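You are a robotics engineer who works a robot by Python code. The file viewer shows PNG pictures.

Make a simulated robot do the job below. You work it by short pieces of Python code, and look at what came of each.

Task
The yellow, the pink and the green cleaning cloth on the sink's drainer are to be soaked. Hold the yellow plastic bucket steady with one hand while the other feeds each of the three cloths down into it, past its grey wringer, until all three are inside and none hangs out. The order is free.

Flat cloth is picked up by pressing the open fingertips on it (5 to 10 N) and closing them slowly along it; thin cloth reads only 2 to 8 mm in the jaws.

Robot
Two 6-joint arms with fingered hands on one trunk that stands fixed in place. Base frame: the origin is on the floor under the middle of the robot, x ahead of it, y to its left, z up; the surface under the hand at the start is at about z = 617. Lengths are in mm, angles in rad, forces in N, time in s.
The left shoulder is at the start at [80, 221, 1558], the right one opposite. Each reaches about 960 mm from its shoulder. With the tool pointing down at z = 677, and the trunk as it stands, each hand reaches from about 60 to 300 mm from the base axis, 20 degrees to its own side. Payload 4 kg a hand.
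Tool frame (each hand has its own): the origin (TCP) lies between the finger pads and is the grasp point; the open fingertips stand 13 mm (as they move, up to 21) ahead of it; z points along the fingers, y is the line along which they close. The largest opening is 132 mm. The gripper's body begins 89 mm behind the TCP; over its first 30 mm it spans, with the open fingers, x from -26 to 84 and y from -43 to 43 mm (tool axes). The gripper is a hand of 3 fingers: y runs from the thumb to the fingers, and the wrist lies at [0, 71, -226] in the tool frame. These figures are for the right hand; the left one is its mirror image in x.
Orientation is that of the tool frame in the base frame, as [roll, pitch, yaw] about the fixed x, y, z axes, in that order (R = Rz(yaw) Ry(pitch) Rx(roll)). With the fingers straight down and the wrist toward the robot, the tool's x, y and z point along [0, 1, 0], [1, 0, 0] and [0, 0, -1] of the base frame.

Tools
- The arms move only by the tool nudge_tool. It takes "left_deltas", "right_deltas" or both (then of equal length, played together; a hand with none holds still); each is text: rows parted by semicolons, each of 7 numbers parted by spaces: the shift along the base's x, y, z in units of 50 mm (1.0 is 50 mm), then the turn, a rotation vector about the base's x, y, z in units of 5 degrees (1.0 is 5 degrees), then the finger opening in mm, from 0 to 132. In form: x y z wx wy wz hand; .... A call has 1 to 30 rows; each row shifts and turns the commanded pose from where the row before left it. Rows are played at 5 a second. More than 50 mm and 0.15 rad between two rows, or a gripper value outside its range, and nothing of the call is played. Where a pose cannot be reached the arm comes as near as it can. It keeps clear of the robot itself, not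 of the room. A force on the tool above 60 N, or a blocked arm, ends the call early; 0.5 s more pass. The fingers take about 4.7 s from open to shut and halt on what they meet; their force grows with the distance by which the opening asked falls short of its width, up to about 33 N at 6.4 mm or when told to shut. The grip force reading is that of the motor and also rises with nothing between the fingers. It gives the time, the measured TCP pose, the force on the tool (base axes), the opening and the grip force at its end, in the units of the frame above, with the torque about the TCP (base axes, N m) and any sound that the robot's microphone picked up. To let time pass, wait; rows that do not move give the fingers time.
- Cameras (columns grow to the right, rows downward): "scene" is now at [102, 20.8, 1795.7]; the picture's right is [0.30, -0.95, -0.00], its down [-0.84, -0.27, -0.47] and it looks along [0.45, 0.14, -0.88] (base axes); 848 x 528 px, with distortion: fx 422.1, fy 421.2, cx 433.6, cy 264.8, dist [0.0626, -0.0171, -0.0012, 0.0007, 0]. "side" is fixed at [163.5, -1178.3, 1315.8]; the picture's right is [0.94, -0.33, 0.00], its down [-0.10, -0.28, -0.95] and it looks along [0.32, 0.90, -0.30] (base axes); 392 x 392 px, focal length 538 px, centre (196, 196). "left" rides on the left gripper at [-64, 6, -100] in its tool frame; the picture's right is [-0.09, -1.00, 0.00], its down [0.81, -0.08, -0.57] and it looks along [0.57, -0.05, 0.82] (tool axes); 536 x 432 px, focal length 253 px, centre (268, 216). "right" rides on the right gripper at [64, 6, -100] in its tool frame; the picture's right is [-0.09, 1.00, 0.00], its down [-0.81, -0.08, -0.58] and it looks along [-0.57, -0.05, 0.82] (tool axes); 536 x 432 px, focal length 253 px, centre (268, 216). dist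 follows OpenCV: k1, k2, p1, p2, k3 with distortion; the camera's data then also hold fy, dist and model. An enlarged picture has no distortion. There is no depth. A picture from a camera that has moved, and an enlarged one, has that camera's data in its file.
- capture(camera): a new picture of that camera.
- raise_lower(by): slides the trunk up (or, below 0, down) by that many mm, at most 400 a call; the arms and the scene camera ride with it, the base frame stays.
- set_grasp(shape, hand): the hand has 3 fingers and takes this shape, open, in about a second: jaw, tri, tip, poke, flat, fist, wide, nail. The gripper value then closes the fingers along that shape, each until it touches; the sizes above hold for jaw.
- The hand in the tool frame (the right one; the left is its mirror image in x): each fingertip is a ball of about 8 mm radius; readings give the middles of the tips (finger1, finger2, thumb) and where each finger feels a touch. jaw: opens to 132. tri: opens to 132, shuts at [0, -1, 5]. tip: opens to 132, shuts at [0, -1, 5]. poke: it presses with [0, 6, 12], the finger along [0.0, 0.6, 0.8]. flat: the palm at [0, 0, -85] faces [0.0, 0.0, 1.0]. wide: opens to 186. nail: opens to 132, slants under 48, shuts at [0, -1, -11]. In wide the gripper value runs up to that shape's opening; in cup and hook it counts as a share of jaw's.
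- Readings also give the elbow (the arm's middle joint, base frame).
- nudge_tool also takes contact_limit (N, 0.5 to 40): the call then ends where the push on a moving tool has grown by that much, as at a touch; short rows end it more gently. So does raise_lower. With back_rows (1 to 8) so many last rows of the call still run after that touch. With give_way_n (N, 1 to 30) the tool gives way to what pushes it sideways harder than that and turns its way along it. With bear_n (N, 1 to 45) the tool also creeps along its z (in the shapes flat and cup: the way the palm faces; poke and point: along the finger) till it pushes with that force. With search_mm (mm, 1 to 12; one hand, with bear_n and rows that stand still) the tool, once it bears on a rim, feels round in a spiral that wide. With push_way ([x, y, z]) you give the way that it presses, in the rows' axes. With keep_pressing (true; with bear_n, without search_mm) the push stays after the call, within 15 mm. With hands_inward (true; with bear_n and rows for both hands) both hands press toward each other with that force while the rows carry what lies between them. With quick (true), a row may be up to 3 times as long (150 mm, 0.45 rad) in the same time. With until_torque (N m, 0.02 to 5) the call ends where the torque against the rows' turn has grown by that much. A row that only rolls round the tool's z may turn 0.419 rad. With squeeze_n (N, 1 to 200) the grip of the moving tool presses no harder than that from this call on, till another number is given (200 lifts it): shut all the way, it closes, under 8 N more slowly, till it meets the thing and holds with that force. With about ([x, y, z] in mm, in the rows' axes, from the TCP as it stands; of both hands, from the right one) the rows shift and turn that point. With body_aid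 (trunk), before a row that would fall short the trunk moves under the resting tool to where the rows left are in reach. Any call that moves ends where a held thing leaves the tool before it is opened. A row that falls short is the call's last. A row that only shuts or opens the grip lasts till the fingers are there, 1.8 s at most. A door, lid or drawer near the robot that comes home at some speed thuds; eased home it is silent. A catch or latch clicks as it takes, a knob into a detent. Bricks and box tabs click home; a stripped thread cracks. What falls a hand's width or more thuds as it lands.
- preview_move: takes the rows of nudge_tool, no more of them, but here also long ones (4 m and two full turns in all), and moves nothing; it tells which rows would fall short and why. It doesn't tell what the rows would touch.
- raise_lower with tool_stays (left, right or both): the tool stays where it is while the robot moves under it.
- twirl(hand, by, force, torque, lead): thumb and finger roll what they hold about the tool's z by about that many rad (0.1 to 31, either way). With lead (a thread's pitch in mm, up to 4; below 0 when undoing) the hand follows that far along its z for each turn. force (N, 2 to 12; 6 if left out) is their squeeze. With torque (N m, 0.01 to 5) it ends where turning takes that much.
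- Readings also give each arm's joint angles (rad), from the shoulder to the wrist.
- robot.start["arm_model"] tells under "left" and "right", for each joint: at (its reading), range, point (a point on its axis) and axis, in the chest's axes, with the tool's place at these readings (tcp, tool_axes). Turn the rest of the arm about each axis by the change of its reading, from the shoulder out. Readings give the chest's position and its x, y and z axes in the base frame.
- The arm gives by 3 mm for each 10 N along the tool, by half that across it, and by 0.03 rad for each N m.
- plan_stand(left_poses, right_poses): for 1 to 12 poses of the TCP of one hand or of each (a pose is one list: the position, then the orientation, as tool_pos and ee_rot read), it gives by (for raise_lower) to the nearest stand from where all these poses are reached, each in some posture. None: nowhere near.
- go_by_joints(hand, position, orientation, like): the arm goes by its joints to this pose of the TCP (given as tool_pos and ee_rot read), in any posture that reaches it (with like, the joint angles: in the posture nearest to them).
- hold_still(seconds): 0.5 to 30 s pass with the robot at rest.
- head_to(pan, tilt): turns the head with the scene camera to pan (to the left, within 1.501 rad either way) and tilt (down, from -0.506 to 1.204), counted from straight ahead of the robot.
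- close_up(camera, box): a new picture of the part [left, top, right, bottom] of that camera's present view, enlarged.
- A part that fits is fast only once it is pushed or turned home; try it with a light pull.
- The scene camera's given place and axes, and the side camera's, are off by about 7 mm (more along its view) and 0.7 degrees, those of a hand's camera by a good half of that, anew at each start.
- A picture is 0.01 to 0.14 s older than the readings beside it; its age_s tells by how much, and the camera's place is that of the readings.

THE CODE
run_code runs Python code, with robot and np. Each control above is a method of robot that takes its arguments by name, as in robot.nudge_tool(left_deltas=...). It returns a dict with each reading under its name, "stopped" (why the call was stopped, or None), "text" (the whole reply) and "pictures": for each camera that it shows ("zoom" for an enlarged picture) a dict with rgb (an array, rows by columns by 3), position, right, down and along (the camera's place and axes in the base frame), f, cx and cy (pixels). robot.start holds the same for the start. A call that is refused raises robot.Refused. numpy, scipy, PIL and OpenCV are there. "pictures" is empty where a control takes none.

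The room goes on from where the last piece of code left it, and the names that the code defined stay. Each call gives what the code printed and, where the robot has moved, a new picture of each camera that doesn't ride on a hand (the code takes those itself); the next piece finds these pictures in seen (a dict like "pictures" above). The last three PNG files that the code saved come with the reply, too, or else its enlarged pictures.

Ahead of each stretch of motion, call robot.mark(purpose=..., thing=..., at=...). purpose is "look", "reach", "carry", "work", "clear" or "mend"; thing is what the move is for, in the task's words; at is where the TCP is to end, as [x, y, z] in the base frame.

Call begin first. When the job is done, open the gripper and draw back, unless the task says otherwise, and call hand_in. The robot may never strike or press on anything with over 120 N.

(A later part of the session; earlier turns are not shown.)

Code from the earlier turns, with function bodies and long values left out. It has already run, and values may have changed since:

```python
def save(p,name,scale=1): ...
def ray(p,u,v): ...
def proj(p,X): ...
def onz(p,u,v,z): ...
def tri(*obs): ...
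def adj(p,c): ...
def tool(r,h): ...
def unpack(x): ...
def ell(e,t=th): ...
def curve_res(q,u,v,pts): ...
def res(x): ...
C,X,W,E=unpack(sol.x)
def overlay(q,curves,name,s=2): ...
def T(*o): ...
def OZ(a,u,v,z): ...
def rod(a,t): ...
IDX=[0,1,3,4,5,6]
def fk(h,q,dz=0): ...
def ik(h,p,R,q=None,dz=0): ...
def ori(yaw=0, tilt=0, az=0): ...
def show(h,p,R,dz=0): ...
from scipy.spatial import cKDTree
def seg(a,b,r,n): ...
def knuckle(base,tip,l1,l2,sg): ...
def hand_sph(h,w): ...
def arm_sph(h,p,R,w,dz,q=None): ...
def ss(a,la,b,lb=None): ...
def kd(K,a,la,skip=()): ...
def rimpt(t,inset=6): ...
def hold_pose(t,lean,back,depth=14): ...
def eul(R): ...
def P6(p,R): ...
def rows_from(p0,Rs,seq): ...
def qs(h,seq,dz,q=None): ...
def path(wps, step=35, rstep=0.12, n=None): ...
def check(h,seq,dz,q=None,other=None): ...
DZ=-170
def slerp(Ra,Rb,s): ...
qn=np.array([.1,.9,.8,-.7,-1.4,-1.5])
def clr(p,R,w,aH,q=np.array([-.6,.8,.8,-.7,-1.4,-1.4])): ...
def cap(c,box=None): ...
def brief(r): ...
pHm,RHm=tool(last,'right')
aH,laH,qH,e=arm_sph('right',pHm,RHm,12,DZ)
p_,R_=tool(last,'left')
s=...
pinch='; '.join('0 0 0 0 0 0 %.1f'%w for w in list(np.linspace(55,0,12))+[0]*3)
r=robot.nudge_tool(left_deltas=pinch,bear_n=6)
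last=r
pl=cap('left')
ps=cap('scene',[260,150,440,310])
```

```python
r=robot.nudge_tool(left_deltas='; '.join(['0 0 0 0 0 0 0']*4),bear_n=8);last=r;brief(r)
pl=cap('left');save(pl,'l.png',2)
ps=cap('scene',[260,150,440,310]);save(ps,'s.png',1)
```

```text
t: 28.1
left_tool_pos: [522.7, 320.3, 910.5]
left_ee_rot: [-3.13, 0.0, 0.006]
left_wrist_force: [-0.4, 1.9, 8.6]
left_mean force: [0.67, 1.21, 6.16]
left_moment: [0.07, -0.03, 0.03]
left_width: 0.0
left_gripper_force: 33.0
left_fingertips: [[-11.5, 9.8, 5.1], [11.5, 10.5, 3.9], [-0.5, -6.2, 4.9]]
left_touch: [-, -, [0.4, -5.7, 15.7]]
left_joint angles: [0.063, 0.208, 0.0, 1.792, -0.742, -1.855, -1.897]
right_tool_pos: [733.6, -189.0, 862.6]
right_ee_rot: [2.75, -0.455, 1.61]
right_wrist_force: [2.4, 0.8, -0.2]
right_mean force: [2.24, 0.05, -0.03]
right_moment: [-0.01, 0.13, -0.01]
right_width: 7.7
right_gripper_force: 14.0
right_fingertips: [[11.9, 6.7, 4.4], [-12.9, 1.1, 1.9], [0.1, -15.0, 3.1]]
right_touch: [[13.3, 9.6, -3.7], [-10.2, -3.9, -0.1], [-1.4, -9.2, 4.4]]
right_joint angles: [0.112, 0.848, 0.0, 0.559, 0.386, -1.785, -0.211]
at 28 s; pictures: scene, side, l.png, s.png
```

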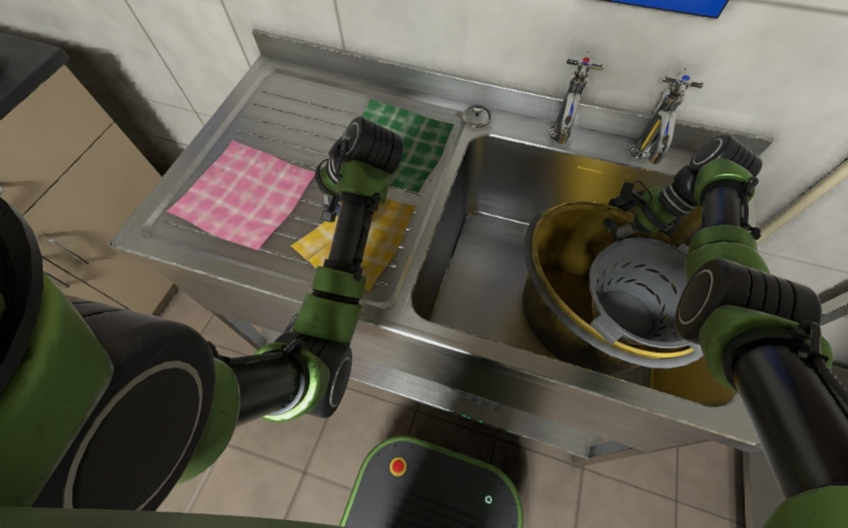

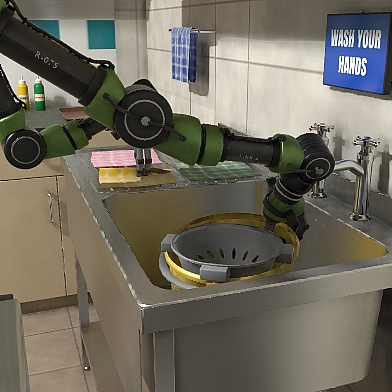

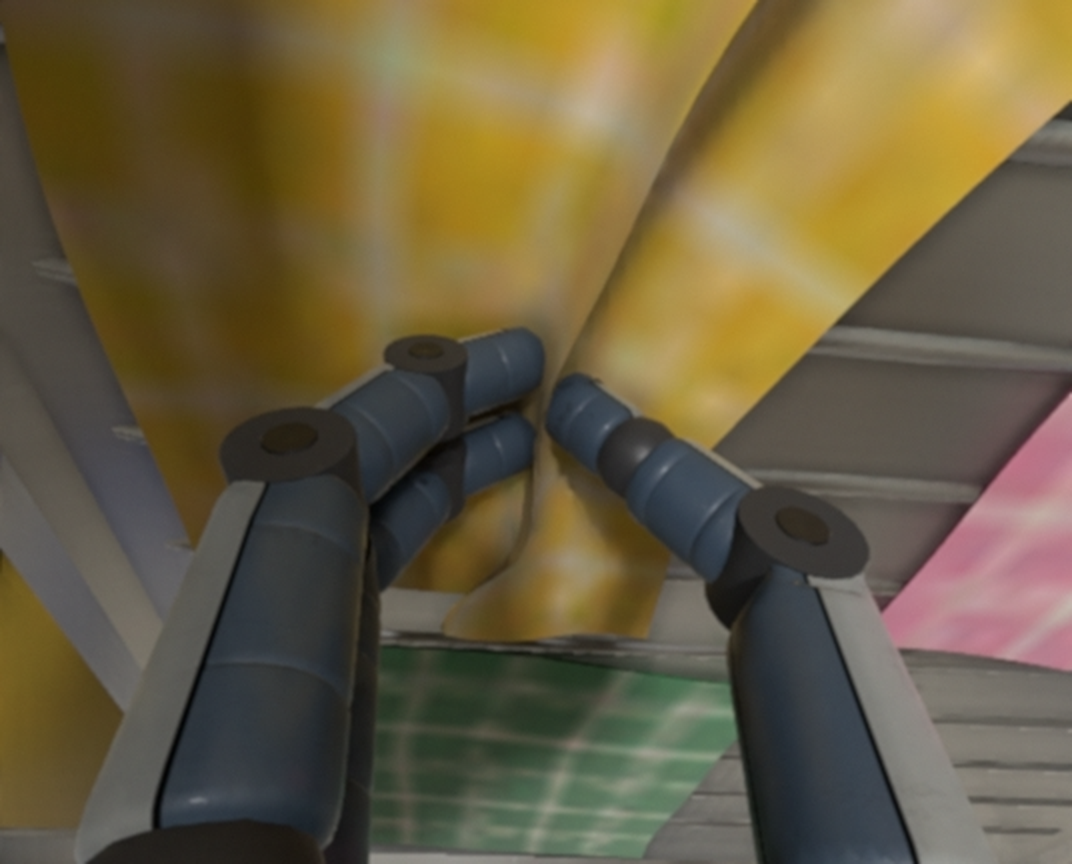

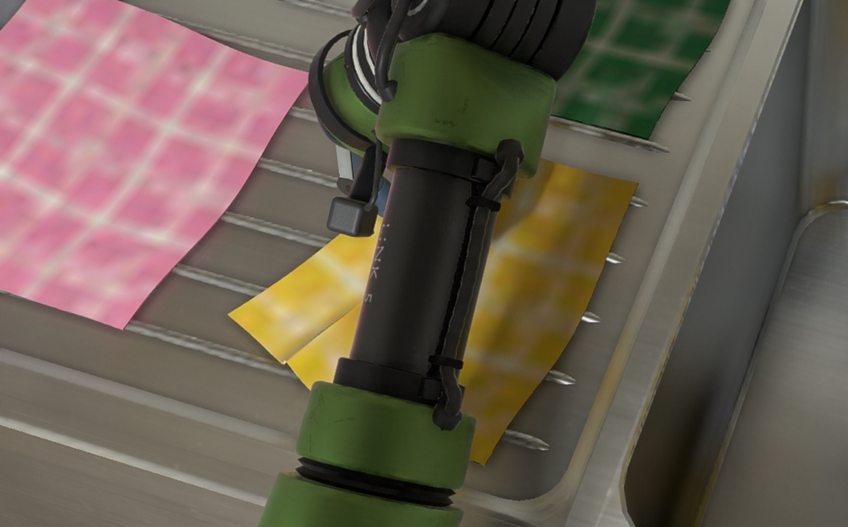

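```python
p_,R_=tool(last,'left')
def jq(r,h): return np.array(r[h+'_joint angles'])[IDX]
wp=[(p_,R_,0),([525,319,955],ori(-94,3,0),0),([540,300,1035],ori(-110,10,-5),0),([565,235,1090],ori(-122,14,-15),0),([605,60,1095],ori(-125,14,-35),0),([638,-105,1085],ori(-125,12,-55),0)]
s=path(wp,step=35);check('left',s,DZ,jq(last,'left'),(aH,laH))
s3=path([wp[-1],([640,-106,950],ori(-125,13,-60),0),([641,-109,885],ori(-125,13,-60),0)],step=30);check('left',s3,DZ,qn,(aH,laH))
print(robot.preview_move(left_deltas=rows_from(p_,R_,s+s3))['text'])
```

```text
[523 320 922] 0 [0.06, 0.22, 1.81, -0.74, -1.86, -1.92] 0 wr 395 elbow |tap 340 wrist |b 324 fing |s 4 tip |o 322 upper-upper
[524 319 944] 0 [0.06, 0.22, 1.88, -0.73, -1.87, -1.98] 0 wr 398 elbow |tap 353 wrist |b 330 fing |s 26 tip |o 322 upper-upper
[528 317 978] 0 [0.06, 0.23, 1.97, -0.71, -1.87, -2.07] 0 wr 402 elbow |tap 372 wrist |b 338 fing |s 59 tip |o 322 upper-upper
[ 533  310 1007] 0 [0.05, 0.24, 2.05, -0.68, -1.85, -2.16] 0 wr 404 elbow |tap 380 fing |b 344 fing |s 87 tip |o 322 upper-upper
[ 540  300 1035] 0 [0.04, 0.26, 2.11, -0.64, -1.83, -2.24] 0 wr 405 elbow |tap 374 fing |b 348 fing |s 111 elbow |o 322 upper-upper
[ 549  282 1062] 0 [0.01, 0.29, 2.15, -0.61, -1.84, -2.31] 0 wr 402 elbow |tap 364 fing |b 348 fing |s 111 upper |o 322 upper-upper
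[ 558  257 1082] 0 [-0.03, 0.33, 2.17, -0.59, -1.85, -2.34] 0 wr 394 elbow |tap 345 tip |b 337 tip |s 109 upper |o 322 upper-upper
[ 568  226 1091] 0 [-0.1, 0.36, 2.15, -0.6, -1.87, -2.33] 0 wr 380 elbow |tap 317 tip |b 317 tip |s 108 upper |o 322 upper-upper
[ 576  193 1092] 0 [-0.17, 0.39, 2.11, -0.63, -1.88, -2.29] 0 wr 364 elbow |tap 289 tip |b 293 tip |s 108 upper |o 316 elbow-upper
[ 584  160 1094] 0 [-0.23, 0.42, 2.06, -0.65, -1.89, -2.25] 0 wr 343 fing |tap 261 tip |b 270 tip |s 110 upper |o 295 fore-upper
[ 591  127 1094] 0 [-0.29, 0.46, 2.01, -0.66, -1.91, -2.2] 0 wr 317 fing |tap 236 tip |b 250 tip |s 113 upper |o 273 fore-upper
[ 598   94 1095] 0 [-0.35, 0.49, 1.95, -0.67, -1.92, -2.15] 0 wr 292 tip |tap 213 tip |b 232 tip |s 118 upper |o 250 fore-upper
[ 605   61 1095] 0 [-0.4, 0.53, 1.89, -0.68, -1.92, -2.1] 0 wr 268 tip |tap 193 tip |b 218 tip |s 124 upper |o 227 fore-upper
[ 612   28 1095] 0 [-0.45, 0.57, 1.81, -0.69, -1.93, -2.04] 0 wr 245 tip |tap 176 tip |b 206 tip |s 132 upper |o 199 tip-cam
[ 619   -6 1093] 0 [-0.5, 0.62, 1.72, -0.69, -1.93, -1.98] 0 wr 225 tip |tap 163 tip |b 197 tip |s 142 upper |o 170 tip-cam
[ 625  -39 1091] 0 [-0.54, 0.67, 1.61, -0.69, -1.92, -1.93] 0 wr 205 tip |tap 155 tip |b 193 tip |s 155 upper |o 142 tip-cam
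[ 632  -72 1088] 0 [-0.58, 0.73, 1.5, -0.68, -1.91, -1.87] 0 wr 188 tip |tap 150 tip |b 192 tip |s 169 upper |o 116 tip-cam
[ 636  -94 1086] 0 [-0.6, 0.77, 1.41, -0.67, -1.9, -1.82] 0 wr 178 tip |tap 149 thumb |b 195 tip |s 181 upper |o 101 tip-cam
[ 638 -105 1085] 0 [-0.61, 0.79, 1.37, -0.67, -1.89, -1.8] 0 wr 173 tip |tap 149 thumb |b 196 tip |s 187 upper |o 94 tip-cam
[ 638 -105 1075] 0 [-0.61, 0.78, 1.36, -0.66, -1.88, -1.79] 0 wr 164 tip |tap 144 thumb |b 187 tip |s 184 upper |o 86 tip-cam
[ 638 -105 1056] 0 [-0.61, 0.76, 1.35, -0.65, -1.84, -1.76] 0 wr 147 tip |tap 133 thumb |b 169 tip |s 177 upper |o 72 tip-cam
[ 639 -105 1028] 0 [-0.61, 0.73, 1.32, -0.63, -1.79, -1.73] 0 wr 121 tip |tap 120 thumb |b 142 tip |s 169 upper |o 55 tip-cam
[ 639 -105  999] 0 [-0.6, 0.7, 1.28, -0.62, -1.74, -1.69] 0 wr 97 tip |tap 112 thumb |b 115 tip |s 162 upper |o 45 tip-cam
[ 640 -106  971] 0 [-0.6, 0.68, 1.23, -0.61, -1.68, -1.65] 0 wr 76 tip |tap 110 thumb |b 90 tip |s 156 elbow |o 45 fing-cam
[ 640 -106  942] 0 [-0.6, 0.66, 1.18, -0.6, -1.62, -1.6] 0 wr 59 fing |tap 112 thumb |b 68 tip |s 146 elbow |o 49 fing-cam
[ 641 -107  914] 0 [-0.6, 0.65, 1.11, -0.6, -1.56, -1.56] 0 wr 43 fing |tap 113 body |b 48 thumb |s 134 elbow |o 51 cam-cam
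[ 641 -108  895] 0 [-0.6, 0.65, 1.05, -0.6, -1.51, -1.53] 0 wr 31 fing |tap 113 body |b 36 thumb |s 128 elbow |o 43 cam-cam
[ 641 -109  885] 0 [-0.61, 0.65, 1.02, -0.6, -1.49, -1.51] 0 wr 26 fing |tap 114 body |b 30 thumb |s 125 elbow |o 41 cam-cam
every row is in reach
left fingertips at the last pose, as now bent (base frame): [[627.0, -110.0, 875.0], [646.0, -124.0, 880.0], [646.0, -104.0, 876.0]]
at 28 s; pictures: scene, side
```

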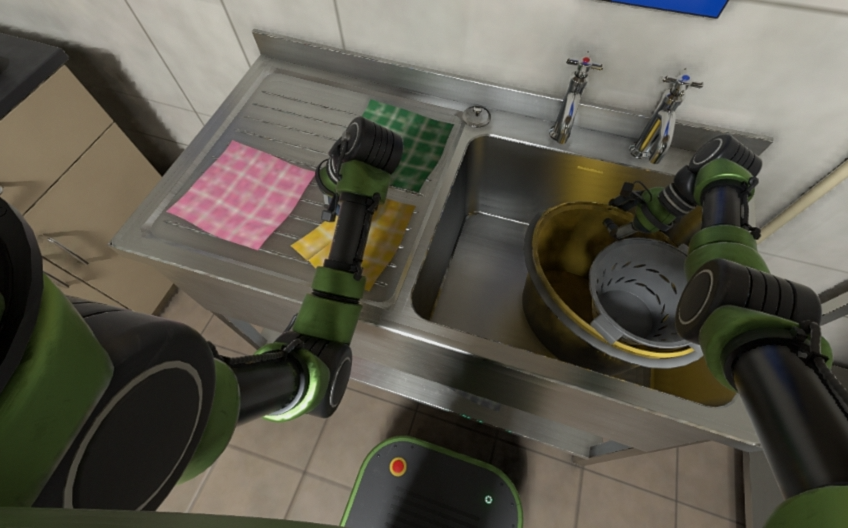

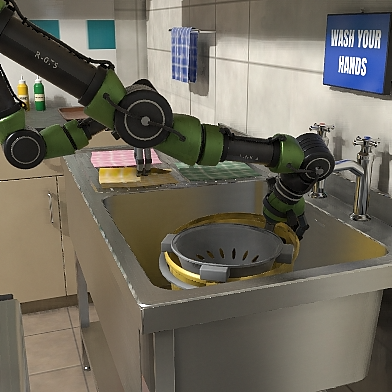

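```python
robot.mark(purpose='carry',thing='yellow cleaning cloth',at=[641,-109,880])
s=path(wp[:4],step=26)
r=robot.nudge_tool(left_deltas=rows_from(p_,R_,s));last=r;brief(r)
pl=cap('left');save(pl,'l.png',2)
pd=cap('side',[70,40,230,200]);save(pd,'d.png',2)
```

```text
t: 30.7
left_tool_pos: [564.7, 235.7, 1087.8]
left_ee_rot: [-3.073, -0.231, -0.571]
left_wrist_force: [0.0, 0.0, -0.8]
left_moment: [0.04, 0.02, 0.0]
left_width: 0.0
left_gripper_force: 32.7
left_fingertips: [[-11.5, 9.8, 5.1], [11.5, 10.5, 3.9], [-0.5, -5.5, 4.3]]
left_joint angles: [-0.075, 0.344, 0.0, 2.178, -0.588, -1.868, -2.342]
right_tool_pos: [734.5, -188.1, 861.3]
right_ee_rot: [2.751, -0.453, 1.609]
right_wrist_force: [1.8, 0.2, 0.0]
right_moment: [0.0, 0.12, 0.0]
right_width: 7.7
right_gripper_force: 13.7
right_fingertips: [[11.9, 6.7, 4.4], [-12.9, 1.1, 1.9], [0.1, -15.0, 3.1]]
right_touch: [[13.4, 9.2, -4.0], [-10.9, -4.4, 0.1], [-1.0, -9.3, 4.9]]
right_joint angles: [0.112, 0.846, 0.0, 0.562, 0.387, -1.787, -0.211]
at 31 s; pictures: scene, side, l.png, d.png
```

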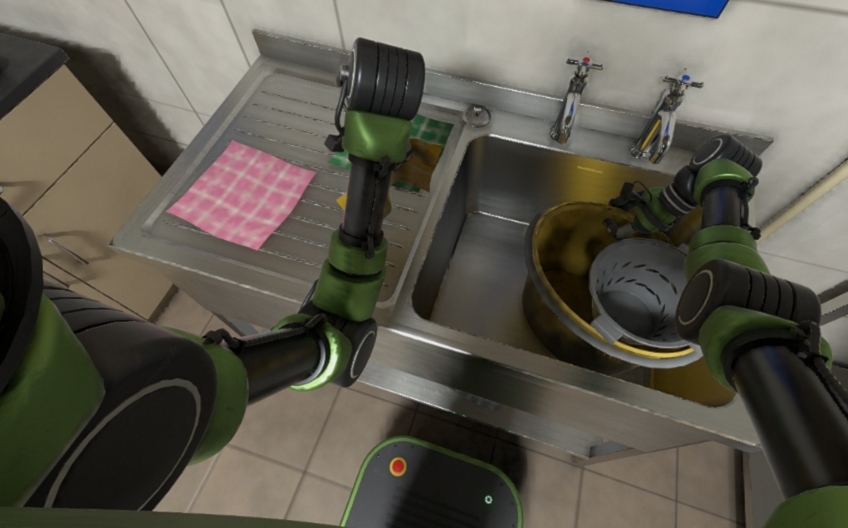

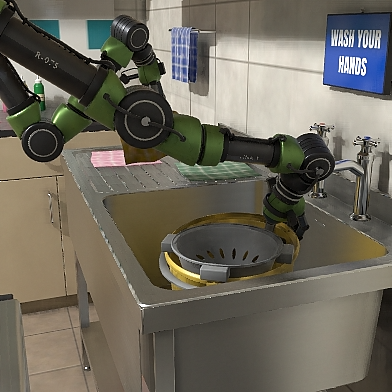

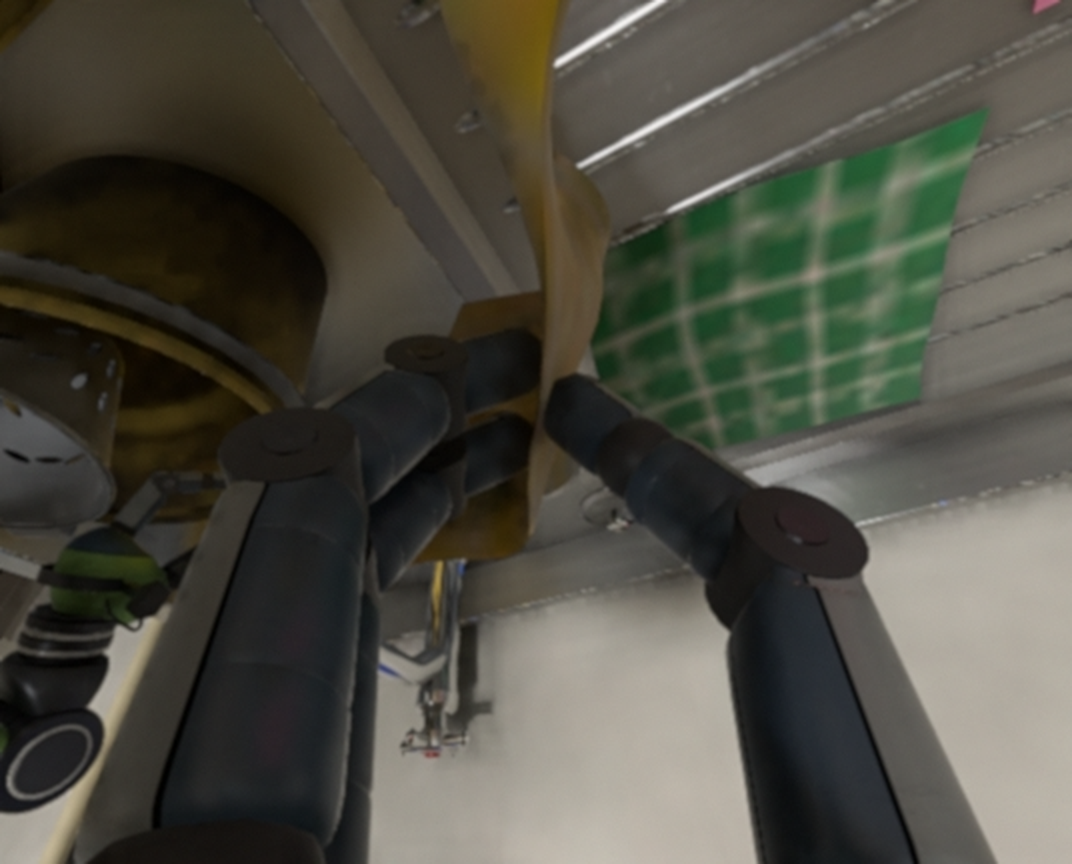

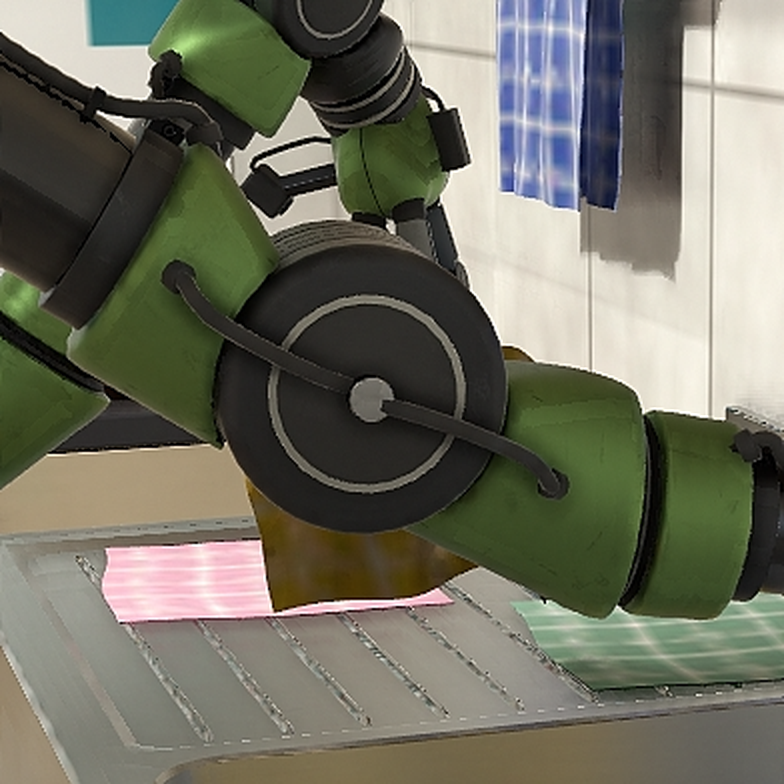

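```python
ps=cap('scene',[300,110,480,240]);save(ps,'s.png',2)
p_,R_=tool(last,'left')
```

```text
at 32 s; pictures: s.png
```

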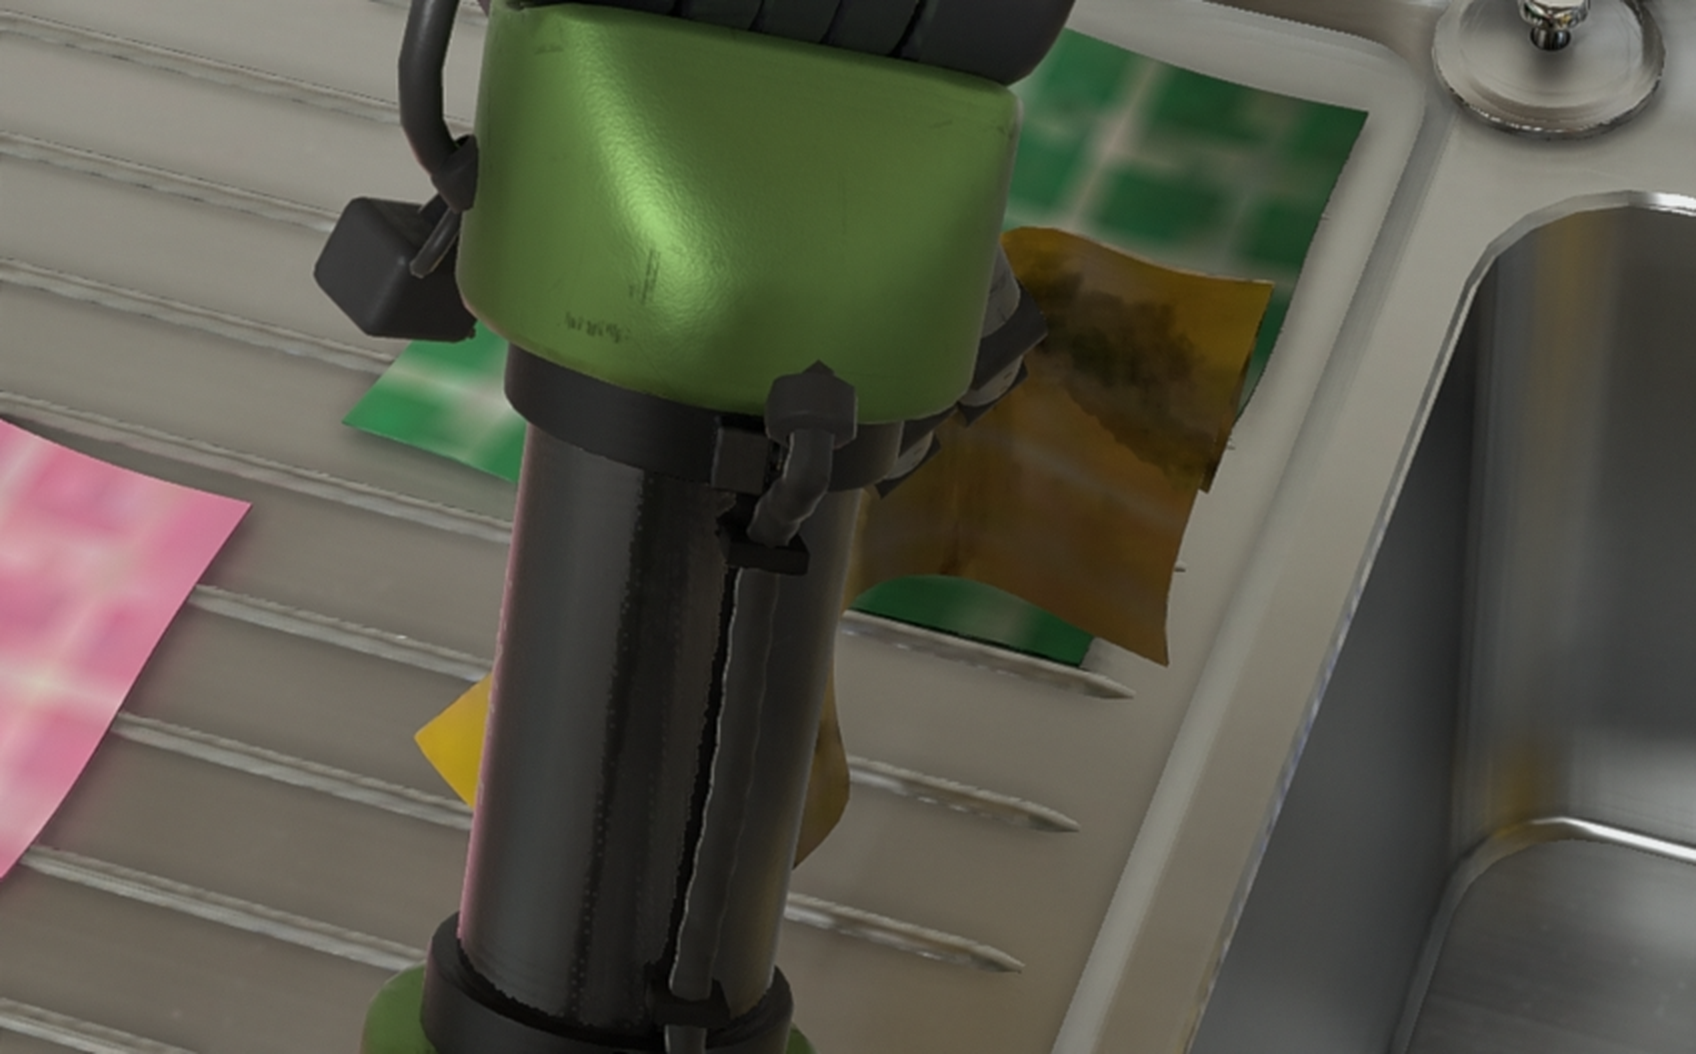

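```python
def onplane(p,u,v,P,n):
    o,d=ray(p,u,v);return o+d*((P-o)@n)/(d@n)
for a,b in[((1167,665),(462,303)),((1030,228),(520,552)),((1272,283),(400,560))]:
    X_,e=tri((ps,a[0]/2,a[1]/2),(pl,b[0]/2,b[1]/2));print(X_-p_,R_.T@(X_-p_),e)
for u,v in[(416,738),(850,795),(795,868)]:
    X_=onplane(ps,u/2,v/2,p_,R_[:,1]);print('s',X_-p_,R_.T@(X_-p_))
for u,v in[(245,480),(275,610),(420,598),(478,565),(515,347)]:
    X_=onplane(pd,u/2,v/2,p_+R_[:,1]*10,R_[:,1]);print('d',X_-p_,R_.T@(X_-p_))
```

```text
[  39.5  -52.9 -131.6] [ 30.1  32.9 140.3] [1.5, 1.5]
[ 37.5 -24.7   9.6] [45.9  0.6  0.9] [2.4, 2.4]
[ 46.3 -74.8  -2.6] [76.7 39.3 18.1] [0.4, 0.4]
s [-95.8  62.1 -34.2] [-119.     0.     7.1]
s [  -2.9   14.  -155.2] [-45.2   0.  149.1]
s [ -17.5   24.3 -170.7] [-66.3   0.  160.2]
d [-105.9   59.2  -67.5] [-133.3   10.    37.4]
d [ -92.3   56.9 -144.8] [-138.6   10.   115.8]
d [ -17.6    9.6 -133.1] [-50.   10.  124.6]
d [  11.6  -10.2 -111.8] [-10.7  10.  111.9]
d [ 29.2 -31.   13.9] [43.4 10.  -4.8]
at 32 s; pictures: none, as the robot has not moved
```

```python
cp=np.array([[-106,59],[-92,57],[-96,62],[-55,25],[-17,24],[-18,0],[10,-27],[39,-53],[46,-75],[37,-25]],float)
inner=ell([E[0],E[1],883,E[3]-9,E[4]-9,E[5]])[:,:2];KI=cKDTree(inner)
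hs=aH[[l in('thumb','tip','body','cam','fing') for l in laH]]
def free(P):
    c,s=np.cos(E[5]),np.sin(E[5]);d=P-E[:2];u=d@[c,s];v=d@[-s,c]
    a=KI.query(P)[0]*np.sign(1-(u/(E[3]-9))**2-(v/(E[4]-9))**2)
    b=np.linalg.norm(P-W[:2],axis=1)-W[3]
    t=(np.linalg.norm(P[:,None]-hs[None,:,:2],axis=2)-hs[:,3]).min(1)
    return a.min(),b.min(),t.min()
for yaw in(-70,-80,-90,-100,-110,-125):
    c2=cp@rod([0,0,1],np.radians(yaw+122))[:2,:2].T
    best=max((min(free(c2+[x,y])),x,y) for x in range(620,680,2) for y in range(-150,-80,2))
    print(yaw,best,np.round(free(c2+best[1:])))
for yaw,tilt,az in[(-95,16,-35),(-100,18,-35),(-100,8,-35)]:
    print(yaw,tilt,az)
    check('left',[([654,-114,z],ori(yaw,tilt,az),w) for z,w in((1075,0),(1000,0),(950,0),(900,0),(880,0),(880,36),(860,0),(860,36),(840,36))],DZ,qn,(aH,laH))
```

```text
-70 (np.float64(14.860874012157666), 620, -98) [16. 15. 45.]
-80 (np.float64(21.327670607334177), 626, -108) [21. 25. 22.]
-90 (np.float64(15.106258724458968), 640, -106) [15. 41. 16.]
-100 (np.float64(10.347234365361217), 654, -110) [10. 50. 11.]
-110 (np.float64(5.821307121379737), 668, -110) [ 6. 65.  6.]
-125 (np.float64(0.41925543091993234), 678, -124) [ 4. 64.  0.]
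-95 16 -35
[ 654 -114 1075] 0 [-0.62, 0.88, 1.17, -0.68, -2.06, -1.28] 0 wr 162 tip |tap 141 tip |b 187 tip |s 213 upper |o 77 tip-cam
[ 654 -114 1000] 0 [-0.62, 0.81, 1.08, -0.64, -1.93, -1.17] 0 wr 95 tip |tap 121 thumb |b 117 tip |s 191 upper |o 30 tip-cam
[ 654 -114  950] 0 [-0.62, 0.78, 0.98, -0.61, -1.83, -1.09] 0 wr 59 tip |tap 121 thumb |b 75 tip |s 173 elbow |o 18 fing-cam
[ 654 -114  900] 0 [-0.62, 0.78, 0.84, -0.6, -1.71, -1.01] 0 wr 31 fing |tap 119 cam |b 40 thumb |s 156 elbow |o 31 fing-cam
[ 654 -114  880] 0 [-0.62, 0.79, 0.76, -0.59, -1.66, -0.97] 0 wr 21 fing |tap 120 cam |b 25 thumb |s 152 elbow |o 30 wrist-fore
[ 654 -114  880] 36 [-0.62, 0.79, 0.76, -0.59, -1.66, -0.97] 0 wr 13 fing |tap 120 cam |b 17 thumb |s 152 elbow |o 30 wrist-fore
[ 654 -114  860] 0 [-0.62, 0.81, 0.67, -0.59, -1.6, -0.93] 0 wr 22 fing |tap 122 cam |b 12 thumb |s 149 elbow |o 33 wrist-fore
[ 654 -114  860] 36 [-0.62, 0.81, 0.67, -0.59, -1.6, -0.93] 0 wr 11 fing |tap 122 cam |b 4 thumb |s 149 elbow |o 33 wrist-fore
[ 654 -114  840] 36 [-0.62, 0.84, 0.55, -0.59, -1.52, -0.88] 0 wr 19 fing |tap 126 cam |b -5 thumb |s 151 elbow |o 28 fing-thumb
-100 18 -35
[ 654 -114 1075] 0 [-0.62, 0.84, 1.24, -0.7, -2.01, -1.35] 0 wr 162 tip |tap 140 tip |b 187 tip |s 200 upper |o 77 tip-cam
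[ 654 -114 1000] 0 [-0.62, 0.76, 1.15, -0.66, -1.88, -1.24] 0 wr 95 tip |tap 119 thumb |b 117 tip |s 179 upper |o 30 tip-cam
[ 654 -114  950] 0 [-0.62, 0.73, 1.06, -0.64, -1.78, -1.16] 0 wr 59 tip |tap 119 thumb |b 75 tip |s 162 elbow |o 22 fing-cam
[ 654 -114  900] 0 [-0.62, 0.73, 0.93, -0.63, -1.67, -1.08] 0 wr 30 fing |tap 123 cam |b 40 thumb |s 143 elbow |o 33 wrist-fore
[ 654 -114  880] 0 [-0.62, 0.73, 0.86, -0.62, -1.62, -1.04] 0 wr 20 fing |tap 124 cam |b 25 thumb |s 137 elbow |o 34 wrist-fore
[ 654 -114  880] 36 [-0.62, 0.73, 0.86, -0.62, -1.62, -1.04] 0 wr 12 fing |tap 124 cam |b 17 thumb |s 137 elbow |o 34 wrist-fore
[ 654 -114  860] 0 [-0.62, 0.74, 0.79, -0.62, -1.56, -1.0] 0 wr 22 fing |tap 126 cam |b 12 thumb |s 133 elbow |o 38 wrist-fore
[ 654 -114  860] 36 [-0.62, 0.74, 0.79, -0.62, -1.56, -1.0] 0 wr 10 fing |tap 126 cam |b 3 thumb |s 133 elbow |o 36 fing-thumb
[ 654 -114  840] 36 [-0.62, 0.76, 0.69, -0.62, -1.5, -0.96] 0 wr 19 fing |tap 129 cam |b -6 thumb |s 131 elbow |o 32 fing-thumb
-100 8 -35
[ 654 -114 1075] 0 [-0.62, 0.97, 1.0, -0.71, -2.05, -1.39] 0 wr 163 tip |tap 140 thumb |b 187 tip |s 238 tip |o 75 tip-cam
[ 654 -114 1000] 0 [-0.62, 0.91, 0.89, -0.67, -1.92, -1.27] 0 wr 96 tip |tap 116 thumb |b 117 tip |s 195 tip |o 28 fing-cam
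[ 654 -114  950] 0 [-0.62, 0.9, 0.77, -0.64, -1.82, -1.19] 0 wr 60 tip |tap 115 thumb |b 75 tip |s 178 tip |o 15 fing-cam
[ 654 -114  900] 0 [-0.62, 0.93, 0.56, -0.62, -1.67, -1.08] 0 wr 30 fing |tap 112 body |b 42 thumb |s 173 tip |o 17 wrist-fore
[ 654 -114  880] 0 [-0.62, 0.98, 0.4, -0.62, -1.59, -1.02] 0 wr 20 fing |tap 113 body |b 29 thumb |s 175 tip |o 16 wrist-fore
[ 654 -114  880] 36 [-0.62, 0.98, 0.4, -0.62, -1.59, -1.02] 0 wr 11 fing |tap 113 body |b 19 thumb |s 177 thumb |o 16 wrist-fore
[ 654 -114  860] 0 [-0.62, 1.04, 0.21, -0.62, -1.47, -0.94] 3 wr 21 fing |tap 114 body |b 15 thumb |s 171 cam |o 21 wrist-fore
[ 654 -114  860] 36 [-0.62, 1.04, 0.21, -0.62, -1.47, -0.94] 3 wr 10 fing |tap 114 body |b 9 thumb |s 171 cam |o 21 wrist-fore
[ 654 -114  840] 36 [-0.62, 1.01, 0.21, -0.62, -1.43, -0.92] 9 wr 18 fing |tap 118 body |b -2 thumb |s 165 cam |o 24 fing-thumb
at 32 s; pictures: none, as the robot has not moved
```

```python
def go(h,wps,step=35,rstep=0.12,n=None,dry=False,**kw):
    global last
    p,R=tool(last,h);s=path([(p,R,wps[0][2])]+wps,step,rstep,n) 
    rows=rows_from(p,R,s);t=robot.preview_move(**{h+'_deltas':rows})['text']
    if dry or 'every row is in reach' not in t:
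        print(t);check(h,s,DZ,jq(last,h),(aH,laH) if h=='left' else None);return None
    last=robot.nudge_tool(**{h+'_deltas':rows},**kw);brief(last);return last
r=go('left',[([612,60,1088],ori(-119,17,-30),0),([652,-110,1062],ori(-106,18,-35),0)],step=30)
cur=[ell(E)[::10],ell([*W,W[3],0])[::10]]
def looks():
    global pl,ps,pd
    pl=cap('left');save(pl,'l.png',2)
    ps=cap('scene',[480,130,700,350]);save(ps,'s.png',1)
    pd=cap('side',[160,100,340,280]);save(pd,'d.png',2)
looks()
```

```text
t: 36.1
left_tool_pos: [653.8, -110.8, 1059.4]
left_ee_rot: [3.031, -0.295, -0.259]
left_wrist_force: [-0.6, 0.5, 0.3]
left_moment: [-0.05, 0.03, 0.02]
left_width: 0.0
left_gripper_force: 32.9
left_fingertips: [[-11.5, 9.8, 5.1], [11.5, 10.5, 3.9], [-0.5, -5.5, 4.3]]
left_joint angles: [-0.628, 0.78, 0.0, 1.306, -0.709, -1.946, -1.424]
right_tool_pos: [735.9, -188.9, 860.7]
right_ee_rot: [2.75, -0.455, 1.608]
right_wrist_force: [1.8, 1.1, 1.0]
right_moment: [-0.03, 0.15, 0.04]
right_width: 7.8
right_gripper_force: 14.3
right_fingertips: [[11.9, 6.7, 4.4], [-12.9, 1.1, 1.9], [0.1, -15.0, 3.1]]
right_touch: [[12.8, 9.3, -3.9], [-11.3, -4.2, -0.2], [-0.9, -8.9, 5.2]]
right_joint angles: [0.112, 0.846, 0.0, 0.565, 0.387, -1.789, -0.211]
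at 37 s; pictures: scene, side, l.png, s.png, d.png
```

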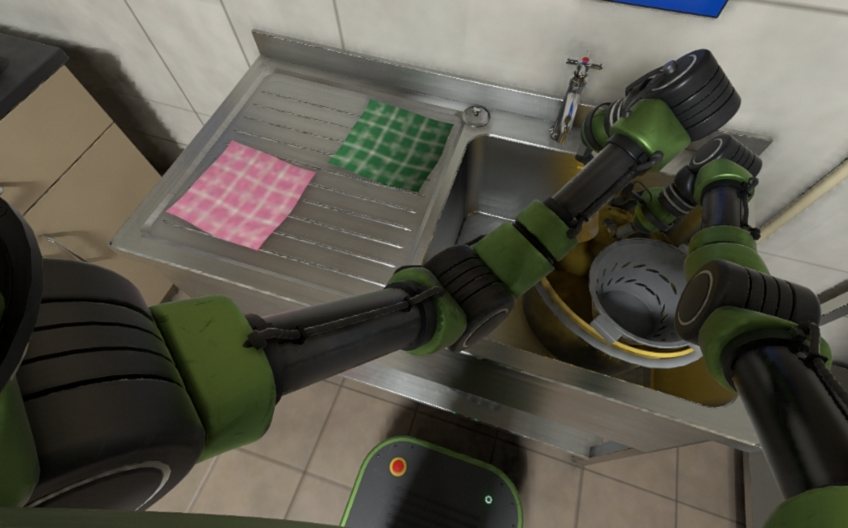

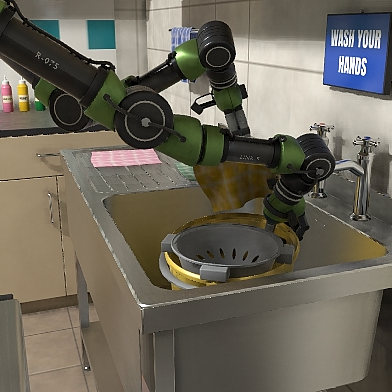

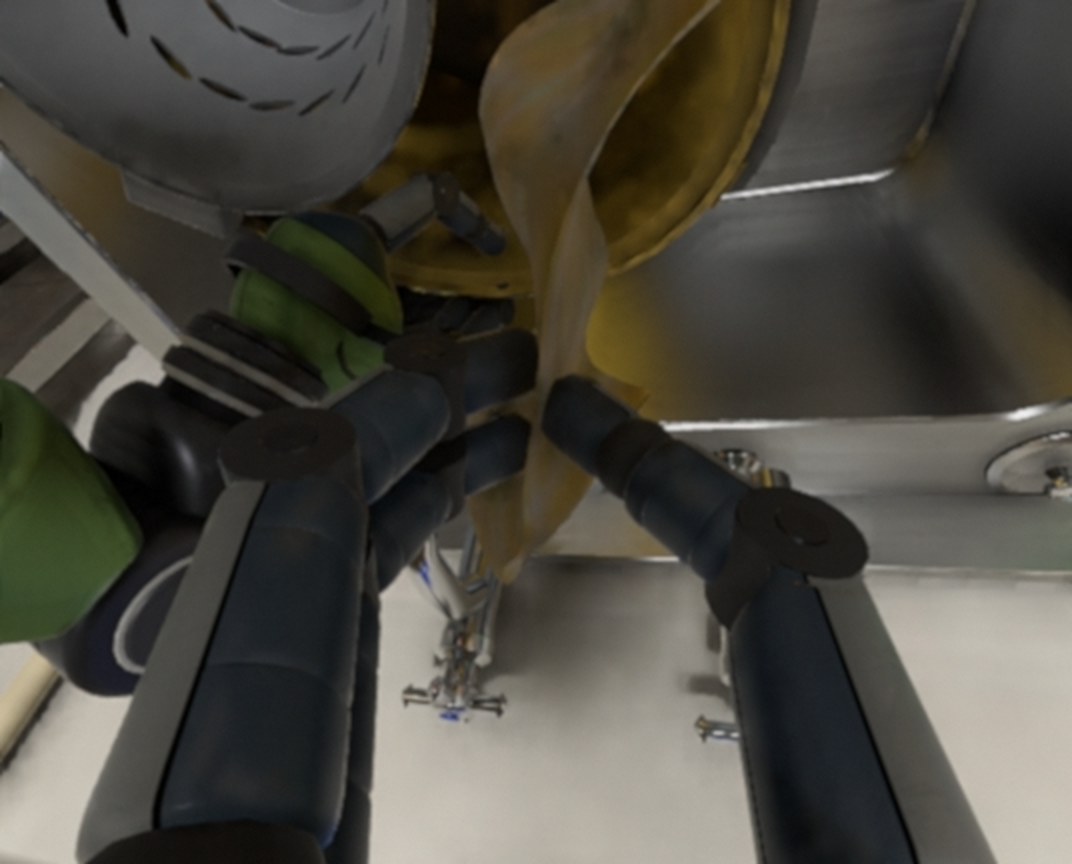

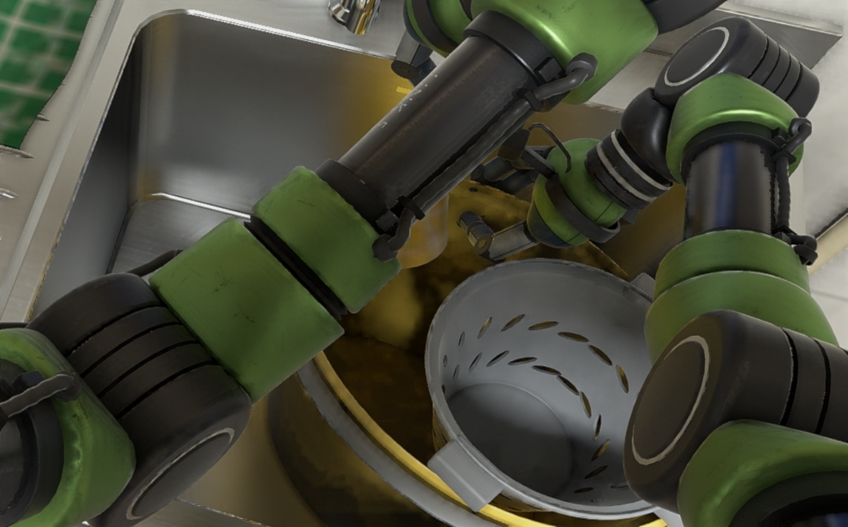

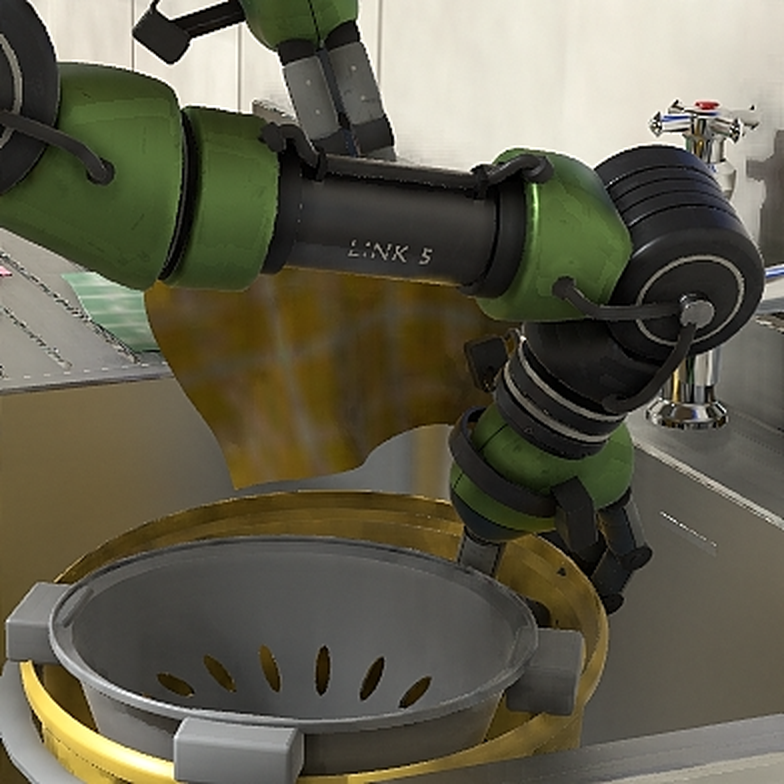

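```python
p_,R_=tool(last,'left')
for u,v in[(145,290),(175,375),(233,487),(362,467),(445,423),(520,330)]:
    X_=onplane(pd,u/2,v/2,p_,R_[:,1]*[1,1,0]);print('d',X_,X_-p_,np.round(free(X_[None,:2])))
for u,v in[(650,390),(605,260),(510,582),(470,500),(482,110),(720,0)]:
    print((u,v),[onz(pl,u/2,v/2,z)[:2] for z in(1060,1000,960,920)])
overlay(pd,[[onz(pl,650/2,390/2,z) for z in range(900,1060,10)],[onz(pl,605/2,260/2,z) for z in range(900,1060,10)]],'d.png',3)
```

```text
d [ 546.2  -78.6 1019.5] [-107.6   32.2  -39.9] [  7.  74. 156.]
d [560.9 -83.  973.7] [-92.9  27.8 -85.7] [ 19.  69. 141.]
d [590.2 -91.7 911.5] [ -63.6   19.1 -147.9] [ 39.  65. 112.]
d [ 655.6 -111.3  921.2] [   1.8   -0.5 -138.2] [59. 73. 52.]
d [ 697.1 -123.8  944.8] [  43.3  -13.  -114.6] [31. 90. 28.]
d [ 733.1 -134.6  994.8] [ 79.3 -23.8 -64.6] [ -1. 111.  33.]
(650, 390) [array([644.7, -85.2]), array([707.5, -86.5]), array([749.4, -87.4]), array([791.3, -88.3])]
(605, 260) [array([613.3, -91.5]), array([651., -98.]), array([ 676.2, -102.3]), array([ 701.3, -106.5])]
(510, 582) [array([ 749.7, -141.5]), array([ 896.5, -187.9]), array([ 994.5, -218.8]), array([1092.4, -249.8])]
(470, 500) [array([ 689., -139.]), array([ 787.3, -183.5]), array([ 852.8, -213.1]), array([ 918.4, -242.7])]
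(482, 110) [array([ 588.8, -105.8]), array([ 606.8, -123.6]), array([ 618.8, -135.5]), array([ 630.9, -147.4])]
(720, 0) [array([582.4, -75.8]), array([595.3, -69.7]), array([603.9, -65.5]), array([612.5, -61.4])]
at 37 s; pictures: d.png
```

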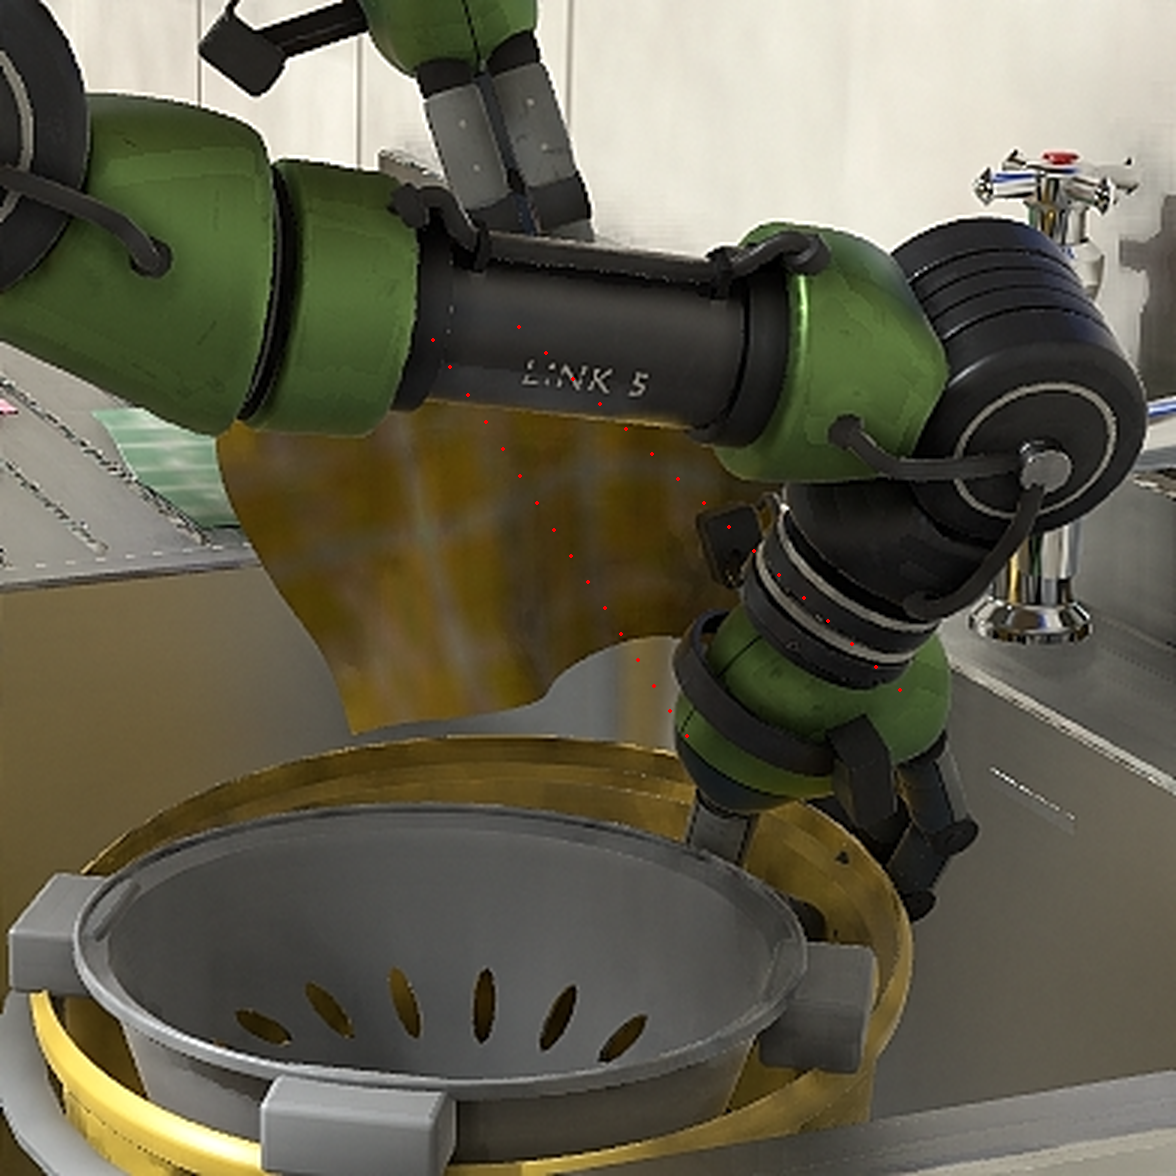

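```python
wps=[([614,-120,1010],ori(-112,17,-45),0),([616,-118,975],ori(-111,17,-50),0),([640,-113,925],ori(-106,17,-50),0),([646,-117,868],ori(-106,16,-45),0)]
go('left',wps,step=18,dry=True)
```

```text
every row is in reach
left fingertips at the last pose, as now bent (base frame): [[632.0, -123.0, 862.0], [654.0, -129.0, 868.0], [647.0, -112.0, 864.0]]
[ 649 -112 1056] 0 [-0.63, 0.78, 1.29, -0.7, -1.93, -1.43] 0 wr 144 tip |tap 135 thumb |b 169 tip |s 183 upper |o 64 tip-cam
[ 639 -114 1050] 0 [-0.64, 0.75, 1.33, -0.7, -1.93, -1.45] 0 wr 136 tip |tap 142 thumb |b 165 tip |s 176 upper |o 63 tip-cam
[ 626 -117 1038] 0 [-0.65, 0.71, 1.36, -0.69, -1.92, -1.46] 0 wr 122 tip |tap 148 thumb |b 156 tip |s 166 upper |o 61 tip-cam
[ 617 -119 1023] 0 [-0.66, 0.68, 1.38, -0.68, -1.9, -1.47] 0 wr 106 tip |tap 152 thumb |b 143 tip |s 158 upper |o 60 tip-cam
[ 614 -120 1005] 0 [-0.66, 0.66, 1.36, -0.66, -1.88, -1.45] 0 wr 89 tip |tap 150 thumb |b 127 tip |s 154 upper |o 56 tip-cam
[ 615 -119  987] 0 [-0.65, 0.65, 1.33, -0.64, -1.85, -1.42] 0 wr 73 tip |tap 147 thumb |b 112 tip |s 152 upper |o 53 wrist-elbow
[ 617 -118  969] 0 [-0.64, 0.64, 1.3, -0.62, -1.82, -1.39] 0 wr 59 tip |tap 145 thumb |b 97 tip |s 148 elbow |o 48 wrist-elbow
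[ 625 -115  953] 0 [-0.63, 0.65, 1.23, -0.6, -1.79, -1.34] 0 wr 51 tip |tap 139 thumb |b 83 tip |s 147 elbow |o 47 wrist-elbow
[ 635 -114  938] 0 [-0.62, 0.67, 1.15, -0.59, -1.75, -1.29] 0 wr 47 tip |tap 131 thumb |b 70 thumb |s 146 elbow |o 42 fing-cam
[ 641 -113  921] 0 [-0.61, 0.68, 1.08, -0.58, -1.71, -1.25] 0 wr 40 fing |tap 127 body |b 56 thumb |s 143 elbow |o 40 fing-cam
[ 643 -114  904] 0 [-0.61, 0.69, 1.02, -0.58, -1.66, -1.22] 0 wr 31 fing |tap 124 body |b 43 thumb |s 138 elbow |o 43 fing-cam
[ 645 -115  886] 0 [-0.62, 0.7, 0.94, -0.59, -1.62, -1.18] 0 wr 20 fing |tap 124 body |b 30 thumb |s 135 elbow |o 41 wrist-fore
[ 646 -116  874] 0 [-0.62, 0.71, 0.88, -0.6, -1.59, -1.16] 0 wr 15 fing |tap 124 body |b 22 thumb |s 133 elbow |o 38 wrist-fore
[ 646 -117  868] 0 [-0.62, 0.72, 0.85, -0.61, -1.57, -1.14] 0 wr 15 fing |tap 125 body |b 19 thumb |s 132 elbow |o 38 wrist-fore
at 37 s; pictures: scene, side
```

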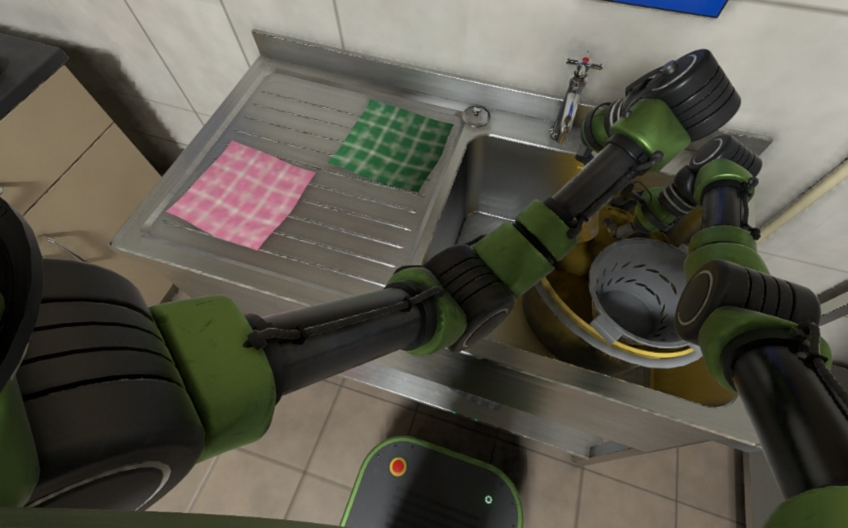

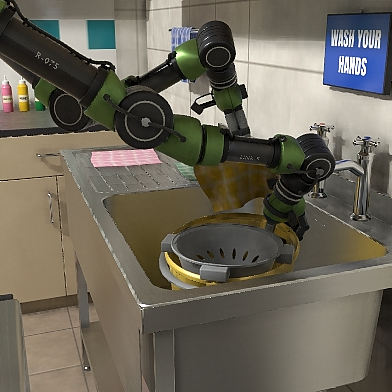

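```python
robot.mark(purpose='carry',thing='yellow cleaning cloth (feed into the bucket past the wringer)',at=[646,-117,868])
r=go('left',wps,step=16)
looks()
pr=cap('right');save(pr,'r.png',2)
```

```text
t: 40.6
left_tool_pos: [645.3, -115.7, 870.3]
left_ee_rot: [3.002, -0.241, -0.262]
left_wrist_force: [0.8, -0.2, -0.4]
left_moment: [-0.03, 0.03, 0.01]
left_width: 0.0
left_gripper_force: 33.5
left_fingertips: [[-11.5, 9.8, 5.1], [11.5, 10.5, 3.9], [-0.5, -5.5, 4.3]]
left_joint angles: [-0.625, 0.696, 0.0, 0.911, -0.607, -1.595, -1.157]
right_tool_pos: [735.9, -189.0, 860.7]
right_ee_rot: [2.75, -0.455, 1.609]
right_wrist_force: [1.3, -0.7, -0.4]
right_moment: [-0.02, 0.14, 0.06]
right_width: 7.9
right_gripper_force: 13.6
right_fingertips: [[11.9, 6.7, 4.4], [-12.9, 1.1, 1.9], [0.1, -15.0, 3.1]]
right_touch: [[13.2, 9.1, -3.5], [-10.6, -4.3, 0.1], [-1.2, -8.7, 4.8]]
right_joint angles: [0.112, 0.845, 0.0, 0.565, 0.387, -1.789, -0.211]
at 42 s; pictures: scene, side, s.png, d.png, r.png
```

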